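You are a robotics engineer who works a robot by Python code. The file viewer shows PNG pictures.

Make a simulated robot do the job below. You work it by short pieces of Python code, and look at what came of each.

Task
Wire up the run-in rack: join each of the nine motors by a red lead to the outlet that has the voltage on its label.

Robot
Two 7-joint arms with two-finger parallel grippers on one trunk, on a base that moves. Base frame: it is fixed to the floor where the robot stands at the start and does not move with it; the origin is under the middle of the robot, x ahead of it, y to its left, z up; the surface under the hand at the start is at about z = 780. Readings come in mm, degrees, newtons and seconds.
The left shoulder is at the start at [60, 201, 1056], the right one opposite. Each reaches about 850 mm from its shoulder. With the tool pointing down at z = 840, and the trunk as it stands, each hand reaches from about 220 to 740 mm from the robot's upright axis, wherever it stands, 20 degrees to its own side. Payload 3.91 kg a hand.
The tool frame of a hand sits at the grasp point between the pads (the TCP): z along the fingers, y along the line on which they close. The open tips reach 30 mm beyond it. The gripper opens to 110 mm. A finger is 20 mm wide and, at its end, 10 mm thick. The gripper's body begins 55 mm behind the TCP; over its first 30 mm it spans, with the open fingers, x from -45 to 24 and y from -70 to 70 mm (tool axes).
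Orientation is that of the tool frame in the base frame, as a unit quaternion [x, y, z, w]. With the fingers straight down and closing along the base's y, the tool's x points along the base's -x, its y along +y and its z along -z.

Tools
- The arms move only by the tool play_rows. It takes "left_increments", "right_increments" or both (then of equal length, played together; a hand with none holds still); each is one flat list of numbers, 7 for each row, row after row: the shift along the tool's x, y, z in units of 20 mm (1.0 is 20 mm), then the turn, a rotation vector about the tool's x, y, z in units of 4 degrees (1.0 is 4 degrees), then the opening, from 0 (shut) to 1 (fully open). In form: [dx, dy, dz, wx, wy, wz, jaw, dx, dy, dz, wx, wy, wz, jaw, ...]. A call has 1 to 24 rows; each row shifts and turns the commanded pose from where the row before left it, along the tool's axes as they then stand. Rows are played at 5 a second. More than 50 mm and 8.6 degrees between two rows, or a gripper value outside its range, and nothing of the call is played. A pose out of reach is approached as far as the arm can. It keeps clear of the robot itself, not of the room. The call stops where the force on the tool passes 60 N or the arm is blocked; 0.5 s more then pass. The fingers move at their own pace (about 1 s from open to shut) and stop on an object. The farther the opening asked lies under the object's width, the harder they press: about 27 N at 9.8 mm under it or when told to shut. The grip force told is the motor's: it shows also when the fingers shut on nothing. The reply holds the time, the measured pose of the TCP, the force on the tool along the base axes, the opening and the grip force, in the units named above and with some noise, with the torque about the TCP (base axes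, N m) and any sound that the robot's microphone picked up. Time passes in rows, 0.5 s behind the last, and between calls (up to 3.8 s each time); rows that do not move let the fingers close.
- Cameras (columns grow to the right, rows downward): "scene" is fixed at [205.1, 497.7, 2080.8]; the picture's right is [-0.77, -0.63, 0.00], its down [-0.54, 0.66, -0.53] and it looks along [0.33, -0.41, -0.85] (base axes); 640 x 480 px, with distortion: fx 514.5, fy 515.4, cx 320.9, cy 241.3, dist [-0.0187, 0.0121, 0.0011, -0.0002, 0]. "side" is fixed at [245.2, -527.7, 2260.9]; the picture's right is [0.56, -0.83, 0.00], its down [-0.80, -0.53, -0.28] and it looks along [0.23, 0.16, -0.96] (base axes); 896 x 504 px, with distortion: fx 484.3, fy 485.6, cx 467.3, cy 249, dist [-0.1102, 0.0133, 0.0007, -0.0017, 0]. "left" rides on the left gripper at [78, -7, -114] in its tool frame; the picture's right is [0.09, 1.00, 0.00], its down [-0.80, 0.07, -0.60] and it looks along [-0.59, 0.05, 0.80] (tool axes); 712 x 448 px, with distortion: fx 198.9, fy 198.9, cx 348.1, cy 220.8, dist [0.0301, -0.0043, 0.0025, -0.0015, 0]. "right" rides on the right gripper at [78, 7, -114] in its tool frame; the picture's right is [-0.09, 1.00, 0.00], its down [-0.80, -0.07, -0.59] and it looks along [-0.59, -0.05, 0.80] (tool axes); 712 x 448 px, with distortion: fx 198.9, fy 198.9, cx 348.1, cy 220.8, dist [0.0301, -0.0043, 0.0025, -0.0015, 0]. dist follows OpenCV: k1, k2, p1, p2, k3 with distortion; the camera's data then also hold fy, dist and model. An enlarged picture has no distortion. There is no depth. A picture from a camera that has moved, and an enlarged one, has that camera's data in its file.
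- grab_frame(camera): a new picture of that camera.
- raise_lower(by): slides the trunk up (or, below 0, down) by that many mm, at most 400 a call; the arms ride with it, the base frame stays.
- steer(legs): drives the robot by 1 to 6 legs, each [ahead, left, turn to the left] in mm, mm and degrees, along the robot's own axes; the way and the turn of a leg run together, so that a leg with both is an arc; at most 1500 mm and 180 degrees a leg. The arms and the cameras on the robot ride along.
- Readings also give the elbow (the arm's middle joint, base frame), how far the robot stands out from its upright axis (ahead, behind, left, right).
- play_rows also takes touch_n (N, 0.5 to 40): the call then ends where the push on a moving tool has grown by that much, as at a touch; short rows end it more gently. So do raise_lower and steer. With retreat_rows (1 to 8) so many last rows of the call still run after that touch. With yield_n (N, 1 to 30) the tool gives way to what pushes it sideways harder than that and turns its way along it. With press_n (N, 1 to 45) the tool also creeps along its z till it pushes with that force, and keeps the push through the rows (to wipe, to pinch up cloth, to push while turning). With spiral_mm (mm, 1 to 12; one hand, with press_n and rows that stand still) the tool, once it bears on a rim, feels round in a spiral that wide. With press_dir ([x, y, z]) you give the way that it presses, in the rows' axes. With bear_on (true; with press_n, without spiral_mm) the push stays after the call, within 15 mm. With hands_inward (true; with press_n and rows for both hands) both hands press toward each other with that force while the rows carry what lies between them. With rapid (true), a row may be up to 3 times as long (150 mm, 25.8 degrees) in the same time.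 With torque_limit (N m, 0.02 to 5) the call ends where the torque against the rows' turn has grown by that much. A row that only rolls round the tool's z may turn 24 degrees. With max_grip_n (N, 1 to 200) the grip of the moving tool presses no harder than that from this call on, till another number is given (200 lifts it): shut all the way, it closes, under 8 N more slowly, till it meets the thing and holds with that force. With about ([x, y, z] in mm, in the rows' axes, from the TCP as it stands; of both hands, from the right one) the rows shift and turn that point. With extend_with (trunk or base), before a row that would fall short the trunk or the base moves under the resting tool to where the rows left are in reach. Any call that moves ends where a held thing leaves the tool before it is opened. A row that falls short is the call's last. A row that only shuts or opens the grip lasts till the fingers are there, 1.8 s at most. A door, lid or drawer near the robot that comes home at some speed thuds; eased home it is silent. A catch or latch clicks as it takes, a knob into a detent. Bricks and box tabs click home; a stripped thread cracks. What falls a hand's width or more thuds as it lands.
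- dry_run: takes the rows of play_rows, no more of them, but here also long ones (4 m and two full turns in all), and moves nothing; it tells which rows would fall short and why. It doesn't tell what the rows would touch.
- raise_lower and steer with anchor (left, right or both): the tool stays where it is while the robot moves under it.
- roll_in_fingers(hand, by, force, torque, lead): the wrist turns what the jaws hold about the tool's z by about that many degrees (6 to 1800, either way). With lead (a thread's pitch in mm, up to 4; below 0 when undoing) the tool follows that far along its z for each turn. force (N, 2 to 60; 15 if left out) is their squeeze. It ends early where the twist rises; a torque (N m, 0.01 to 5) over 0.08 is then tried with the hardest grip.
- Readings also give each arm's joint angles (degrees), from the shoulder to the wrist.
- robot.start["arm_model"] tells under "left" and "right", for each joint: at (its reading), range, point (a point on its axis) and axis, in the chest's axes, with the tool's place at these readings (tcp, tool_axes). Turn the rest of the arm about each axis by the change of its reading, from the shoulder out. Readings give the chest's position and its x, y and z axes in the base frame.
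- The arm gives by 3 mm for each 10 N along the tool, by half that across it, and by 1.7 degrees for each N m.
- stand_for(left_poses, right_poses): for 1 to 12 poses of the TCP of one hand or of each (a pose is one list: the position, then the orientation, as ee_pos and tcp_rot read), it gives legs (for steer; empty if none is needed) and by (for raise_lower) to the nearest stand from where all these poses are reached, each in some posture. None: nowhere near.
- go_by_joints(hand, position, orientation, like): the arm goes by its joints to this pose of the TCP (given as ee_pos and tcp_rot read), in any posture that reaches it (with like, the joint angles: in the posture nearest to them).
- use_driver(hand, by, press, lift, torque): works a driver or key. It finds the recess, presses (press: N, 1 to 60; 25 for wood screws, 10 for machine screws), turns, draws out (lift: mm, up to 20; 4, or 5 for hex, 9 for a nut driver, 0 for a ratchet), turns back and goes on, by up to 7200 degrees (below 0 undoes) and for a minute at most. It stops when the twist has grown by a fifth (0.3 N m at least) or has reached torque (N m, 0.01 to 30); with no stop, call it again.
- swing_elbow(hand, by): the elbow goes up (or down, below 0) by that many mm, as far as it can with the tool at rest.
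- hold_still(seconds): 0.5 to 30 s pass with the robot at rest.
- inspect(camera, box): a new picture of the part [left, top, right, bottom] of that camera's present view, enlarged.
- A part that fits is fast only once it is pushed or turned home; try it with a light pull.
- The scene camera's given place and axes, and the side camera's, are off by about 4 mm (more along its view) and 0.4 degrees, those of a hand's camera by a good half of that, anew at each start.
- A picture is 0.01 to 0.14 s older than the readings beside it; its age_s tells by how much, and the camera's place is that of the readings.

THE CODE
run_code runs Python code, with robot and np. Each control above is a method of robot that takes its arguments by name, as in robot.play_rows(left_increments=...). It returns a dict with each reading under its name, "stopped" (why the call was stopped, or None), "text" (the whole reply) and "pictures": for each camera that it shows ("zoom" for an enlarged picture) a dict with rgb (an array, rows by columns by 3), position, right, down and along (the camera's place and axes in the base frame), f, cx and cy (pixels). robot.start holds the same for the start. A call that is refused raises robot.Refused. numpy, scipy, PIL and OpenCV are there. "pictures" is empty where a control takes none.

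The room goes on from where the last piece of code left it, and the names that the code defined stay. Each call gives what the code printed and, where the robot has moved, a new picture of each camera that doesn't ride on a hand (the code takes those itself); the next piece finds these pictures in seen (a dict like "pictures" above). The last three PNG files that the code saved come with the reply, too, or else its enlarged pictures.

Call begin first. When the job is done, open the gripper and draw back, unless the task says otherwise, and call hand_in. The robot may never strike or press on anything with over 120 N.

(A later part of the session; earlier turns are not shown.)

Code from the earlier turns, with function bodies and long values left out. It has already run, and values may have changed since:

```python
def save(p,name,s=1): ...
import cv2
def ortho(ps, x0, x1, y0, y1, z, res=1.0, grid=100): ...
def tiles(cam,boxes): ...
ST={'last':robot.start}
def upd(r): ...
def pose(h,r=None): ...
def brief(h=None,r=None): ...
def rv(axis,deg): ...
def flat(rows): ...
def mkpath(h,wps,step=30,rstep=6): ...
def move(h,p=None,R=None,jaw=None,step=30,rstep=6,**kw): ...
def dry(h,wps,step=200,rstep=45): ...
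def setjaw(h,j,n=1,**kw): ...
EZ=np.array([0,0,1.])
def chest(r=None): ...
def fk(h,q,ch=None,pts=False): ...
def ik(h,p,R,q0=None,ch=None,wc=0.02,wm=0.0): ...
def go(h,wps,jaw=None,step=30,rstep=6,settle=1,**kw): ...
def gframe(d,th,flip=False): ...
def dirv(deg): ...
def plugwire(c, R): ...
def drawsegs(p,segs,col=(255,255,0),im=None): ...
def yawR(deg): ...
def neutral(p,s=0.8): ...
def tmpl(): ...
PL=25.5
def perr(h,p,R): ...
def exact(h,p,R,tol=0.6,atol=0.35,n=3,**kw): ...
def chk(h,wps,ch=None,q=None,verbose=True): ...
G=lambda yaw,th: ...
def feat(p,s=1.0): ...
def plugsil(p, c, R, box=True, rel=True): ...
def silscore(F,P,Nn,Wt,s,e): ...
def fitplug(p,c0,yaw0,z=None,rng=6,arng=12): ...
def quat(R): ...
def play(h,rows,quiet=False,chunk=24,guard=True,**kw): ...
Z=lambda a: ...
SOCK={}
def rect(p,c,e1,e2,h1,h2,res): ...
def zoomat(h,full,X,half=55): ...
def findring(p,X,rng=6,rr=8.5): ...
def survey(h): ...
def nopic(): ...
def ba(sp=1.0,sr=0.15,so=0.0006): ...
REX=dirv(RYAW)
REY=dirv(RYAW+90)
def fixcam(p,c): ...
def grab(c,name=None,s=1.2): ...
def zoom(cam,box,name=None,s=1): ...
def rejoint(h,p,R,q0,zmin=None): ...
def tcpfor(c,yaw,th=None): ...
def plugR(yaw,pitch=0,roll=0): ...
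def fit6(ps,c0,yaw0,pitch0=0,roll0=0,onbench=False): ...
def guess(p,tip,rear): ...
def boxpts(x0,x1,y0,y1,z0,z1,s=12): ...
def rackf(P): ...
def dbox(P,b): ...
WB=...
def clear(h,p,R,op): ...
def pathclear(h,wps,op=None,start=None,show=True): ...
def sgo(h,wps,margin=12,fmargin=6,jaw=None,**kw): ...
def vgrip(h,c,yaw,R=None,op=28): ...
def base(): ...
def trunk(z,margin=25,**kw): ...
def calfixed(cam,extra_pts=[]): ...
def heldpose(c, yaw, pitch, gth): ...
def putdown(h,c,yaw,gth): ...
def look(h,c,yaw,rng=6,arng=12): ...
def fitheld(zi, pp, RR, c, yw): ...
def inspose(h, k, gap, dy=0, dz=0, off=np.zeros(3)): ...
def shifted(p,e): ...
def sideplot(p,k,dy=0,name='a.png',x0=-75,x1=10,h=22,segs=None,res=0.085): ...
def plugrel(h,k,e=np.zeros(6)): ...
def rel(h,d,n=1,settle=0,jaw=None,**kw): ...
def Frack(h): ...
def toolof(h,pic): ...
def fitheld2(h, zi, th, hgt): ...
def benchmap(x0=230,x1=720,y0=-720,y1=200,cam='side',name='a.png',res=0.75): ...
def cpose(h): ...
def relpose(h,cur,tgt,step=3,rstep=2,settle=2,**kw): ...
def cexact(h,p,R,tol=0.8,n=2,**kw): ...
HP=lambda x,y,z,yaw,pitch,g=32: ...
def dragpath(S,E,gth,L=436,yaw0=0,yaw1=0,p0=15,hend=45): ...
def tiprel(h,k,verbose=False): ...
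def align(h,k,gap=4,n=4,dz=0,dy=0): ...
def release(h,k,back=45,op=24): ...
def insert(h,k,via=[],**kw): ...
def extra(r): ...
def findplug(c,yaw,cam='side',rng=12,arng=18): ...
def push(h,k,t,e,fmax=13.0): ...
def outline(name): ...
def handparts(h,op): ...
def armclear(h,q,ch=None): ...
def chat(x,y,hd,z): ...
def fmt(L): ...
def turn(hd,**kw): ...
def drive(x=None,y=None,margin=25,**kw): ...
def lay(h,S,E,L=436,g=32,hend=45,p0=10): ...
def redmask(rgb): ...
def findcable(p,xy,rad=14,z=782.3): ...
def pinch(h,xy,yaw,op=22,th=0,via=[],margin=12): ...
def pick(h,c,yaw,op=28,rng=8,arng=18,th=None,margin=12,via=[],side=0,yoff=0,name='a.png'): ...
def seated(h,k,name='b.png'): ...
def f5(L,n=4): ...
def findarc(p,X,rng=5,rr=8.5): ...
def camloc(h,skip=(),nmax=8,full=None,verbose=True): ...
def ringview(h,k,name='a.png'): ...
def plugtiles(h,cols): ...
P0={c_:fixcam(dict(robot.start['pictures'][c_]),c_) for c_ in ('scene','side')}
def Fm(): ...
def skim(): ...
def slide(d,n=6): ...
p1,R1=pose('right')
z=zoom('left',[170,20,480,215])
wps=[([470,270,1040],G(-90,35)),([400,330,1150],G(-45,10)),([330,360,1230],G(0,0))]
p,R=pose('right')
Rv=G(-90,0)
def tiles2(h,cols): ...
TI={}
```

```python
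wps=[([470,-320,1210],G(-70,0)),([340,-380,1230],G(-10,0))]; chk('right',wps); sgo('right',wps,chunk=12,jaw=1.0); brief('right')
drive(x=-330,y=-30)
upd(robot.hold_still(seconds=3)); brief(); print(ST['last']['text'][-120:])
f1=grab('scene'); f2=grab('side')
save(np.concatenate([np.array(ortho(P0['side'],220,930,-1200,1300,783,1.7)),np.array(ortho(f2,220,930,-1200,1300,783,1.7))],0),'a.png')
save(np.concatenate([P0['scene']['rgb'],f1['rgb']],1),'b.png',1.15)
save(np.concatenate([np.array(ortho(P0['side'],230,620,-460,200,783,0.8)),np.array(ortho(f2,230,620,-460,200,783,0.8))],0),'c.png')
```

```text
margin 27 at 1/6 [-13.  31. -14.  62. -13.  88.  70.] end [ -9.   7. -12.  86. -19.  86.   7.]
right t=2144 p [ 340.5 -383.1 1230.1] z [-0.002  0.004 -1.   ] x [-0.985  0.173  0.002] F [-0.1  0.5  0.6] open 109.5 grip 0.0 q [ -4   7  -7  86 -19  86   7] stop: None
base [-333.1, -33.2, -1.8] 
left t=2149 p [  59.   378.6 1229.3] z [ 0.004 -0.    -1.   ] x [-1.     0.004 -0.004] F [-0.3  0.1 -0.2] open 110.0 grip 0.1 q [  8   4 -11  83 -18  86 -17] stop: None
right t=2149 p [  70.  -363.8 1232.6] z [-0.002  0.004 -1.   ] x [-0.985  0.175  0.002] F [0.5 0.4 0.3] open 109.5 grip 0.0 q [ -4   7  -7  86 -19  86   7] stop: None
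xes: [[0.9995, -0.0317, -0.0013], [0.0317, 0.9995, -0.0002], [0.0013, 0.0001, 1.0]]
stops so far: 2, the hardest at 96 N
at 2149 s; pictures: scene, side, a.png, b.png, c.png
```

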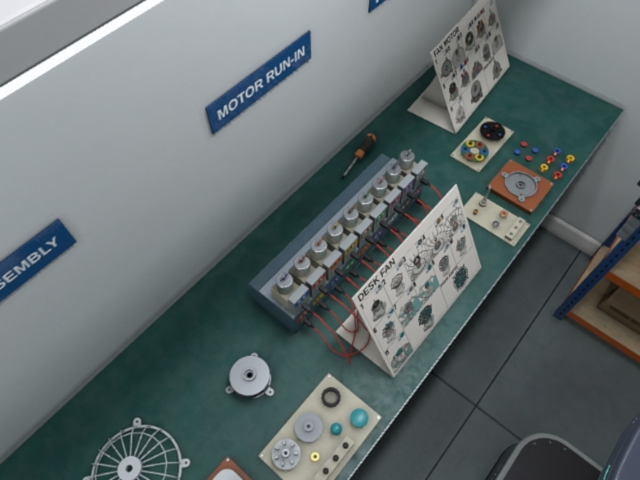

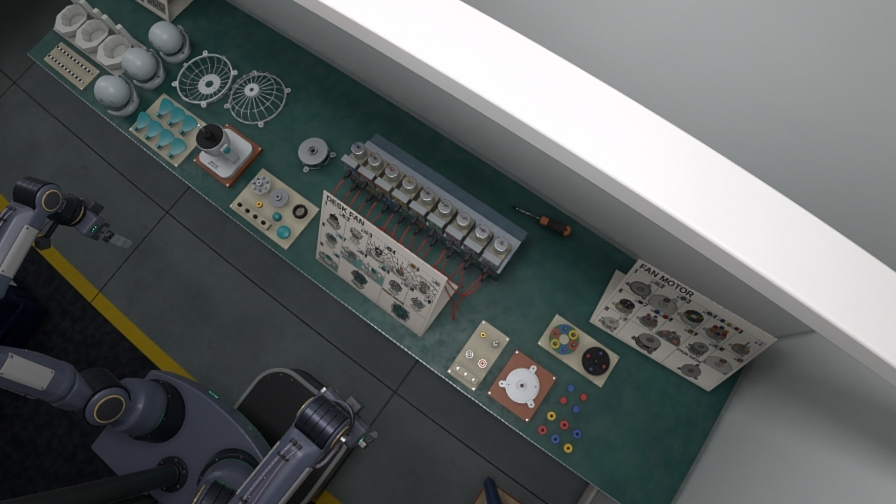

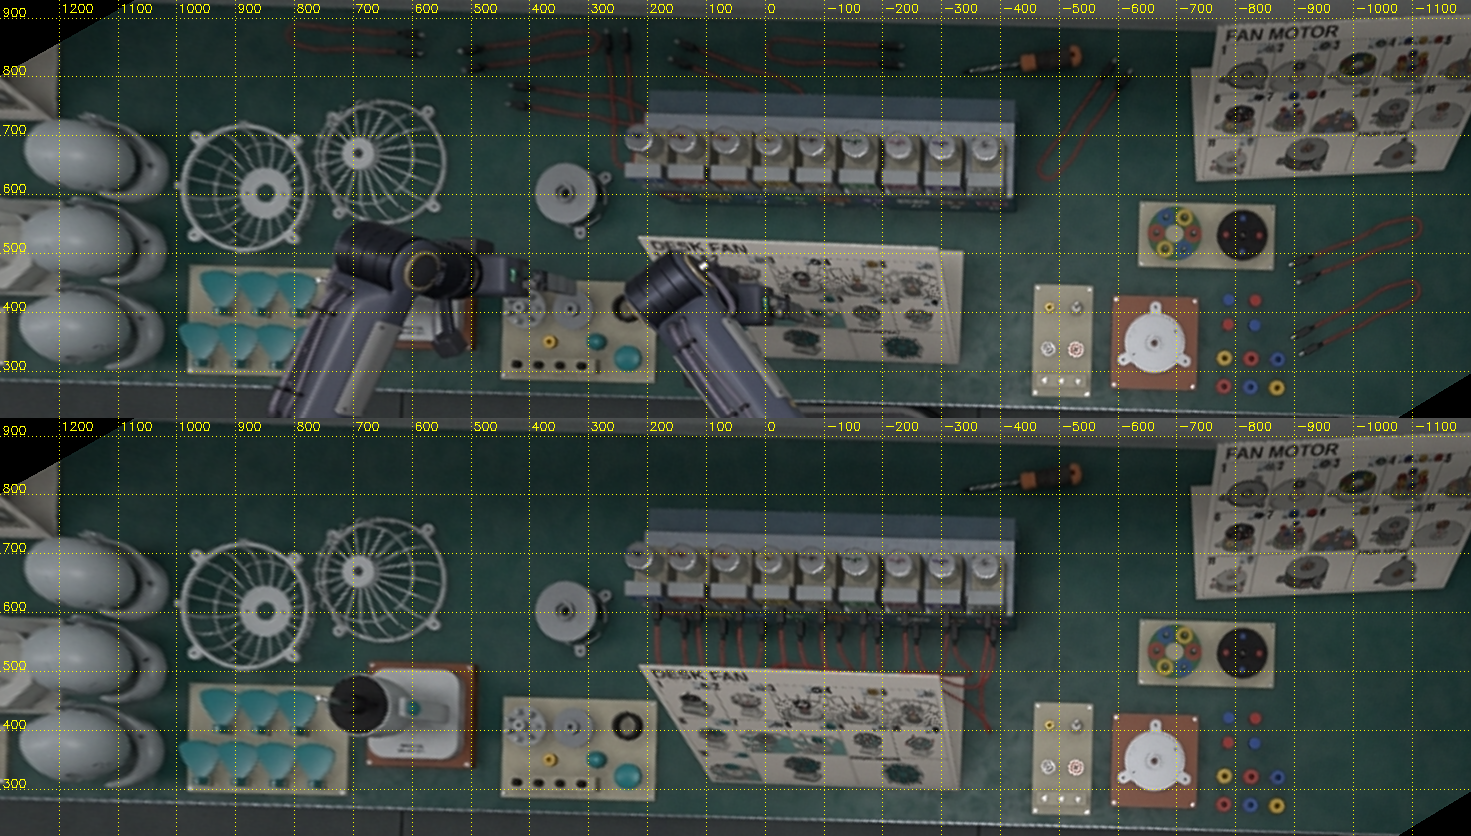

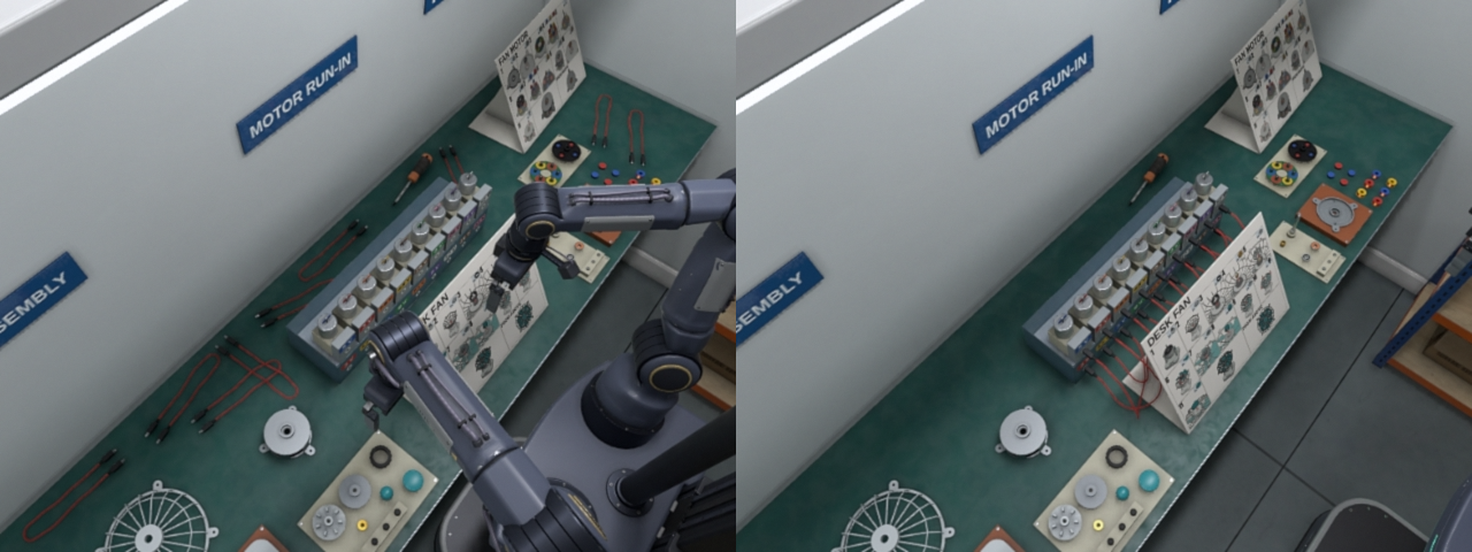

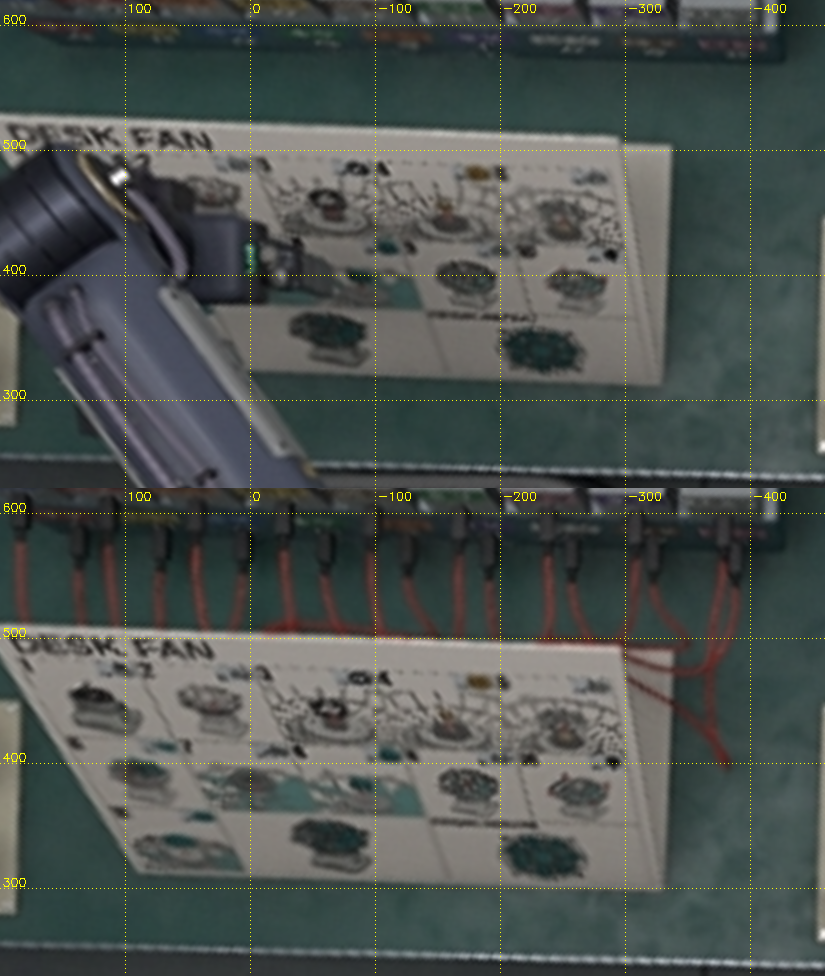

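Request:
hand_in()

```text
Handed in.
```

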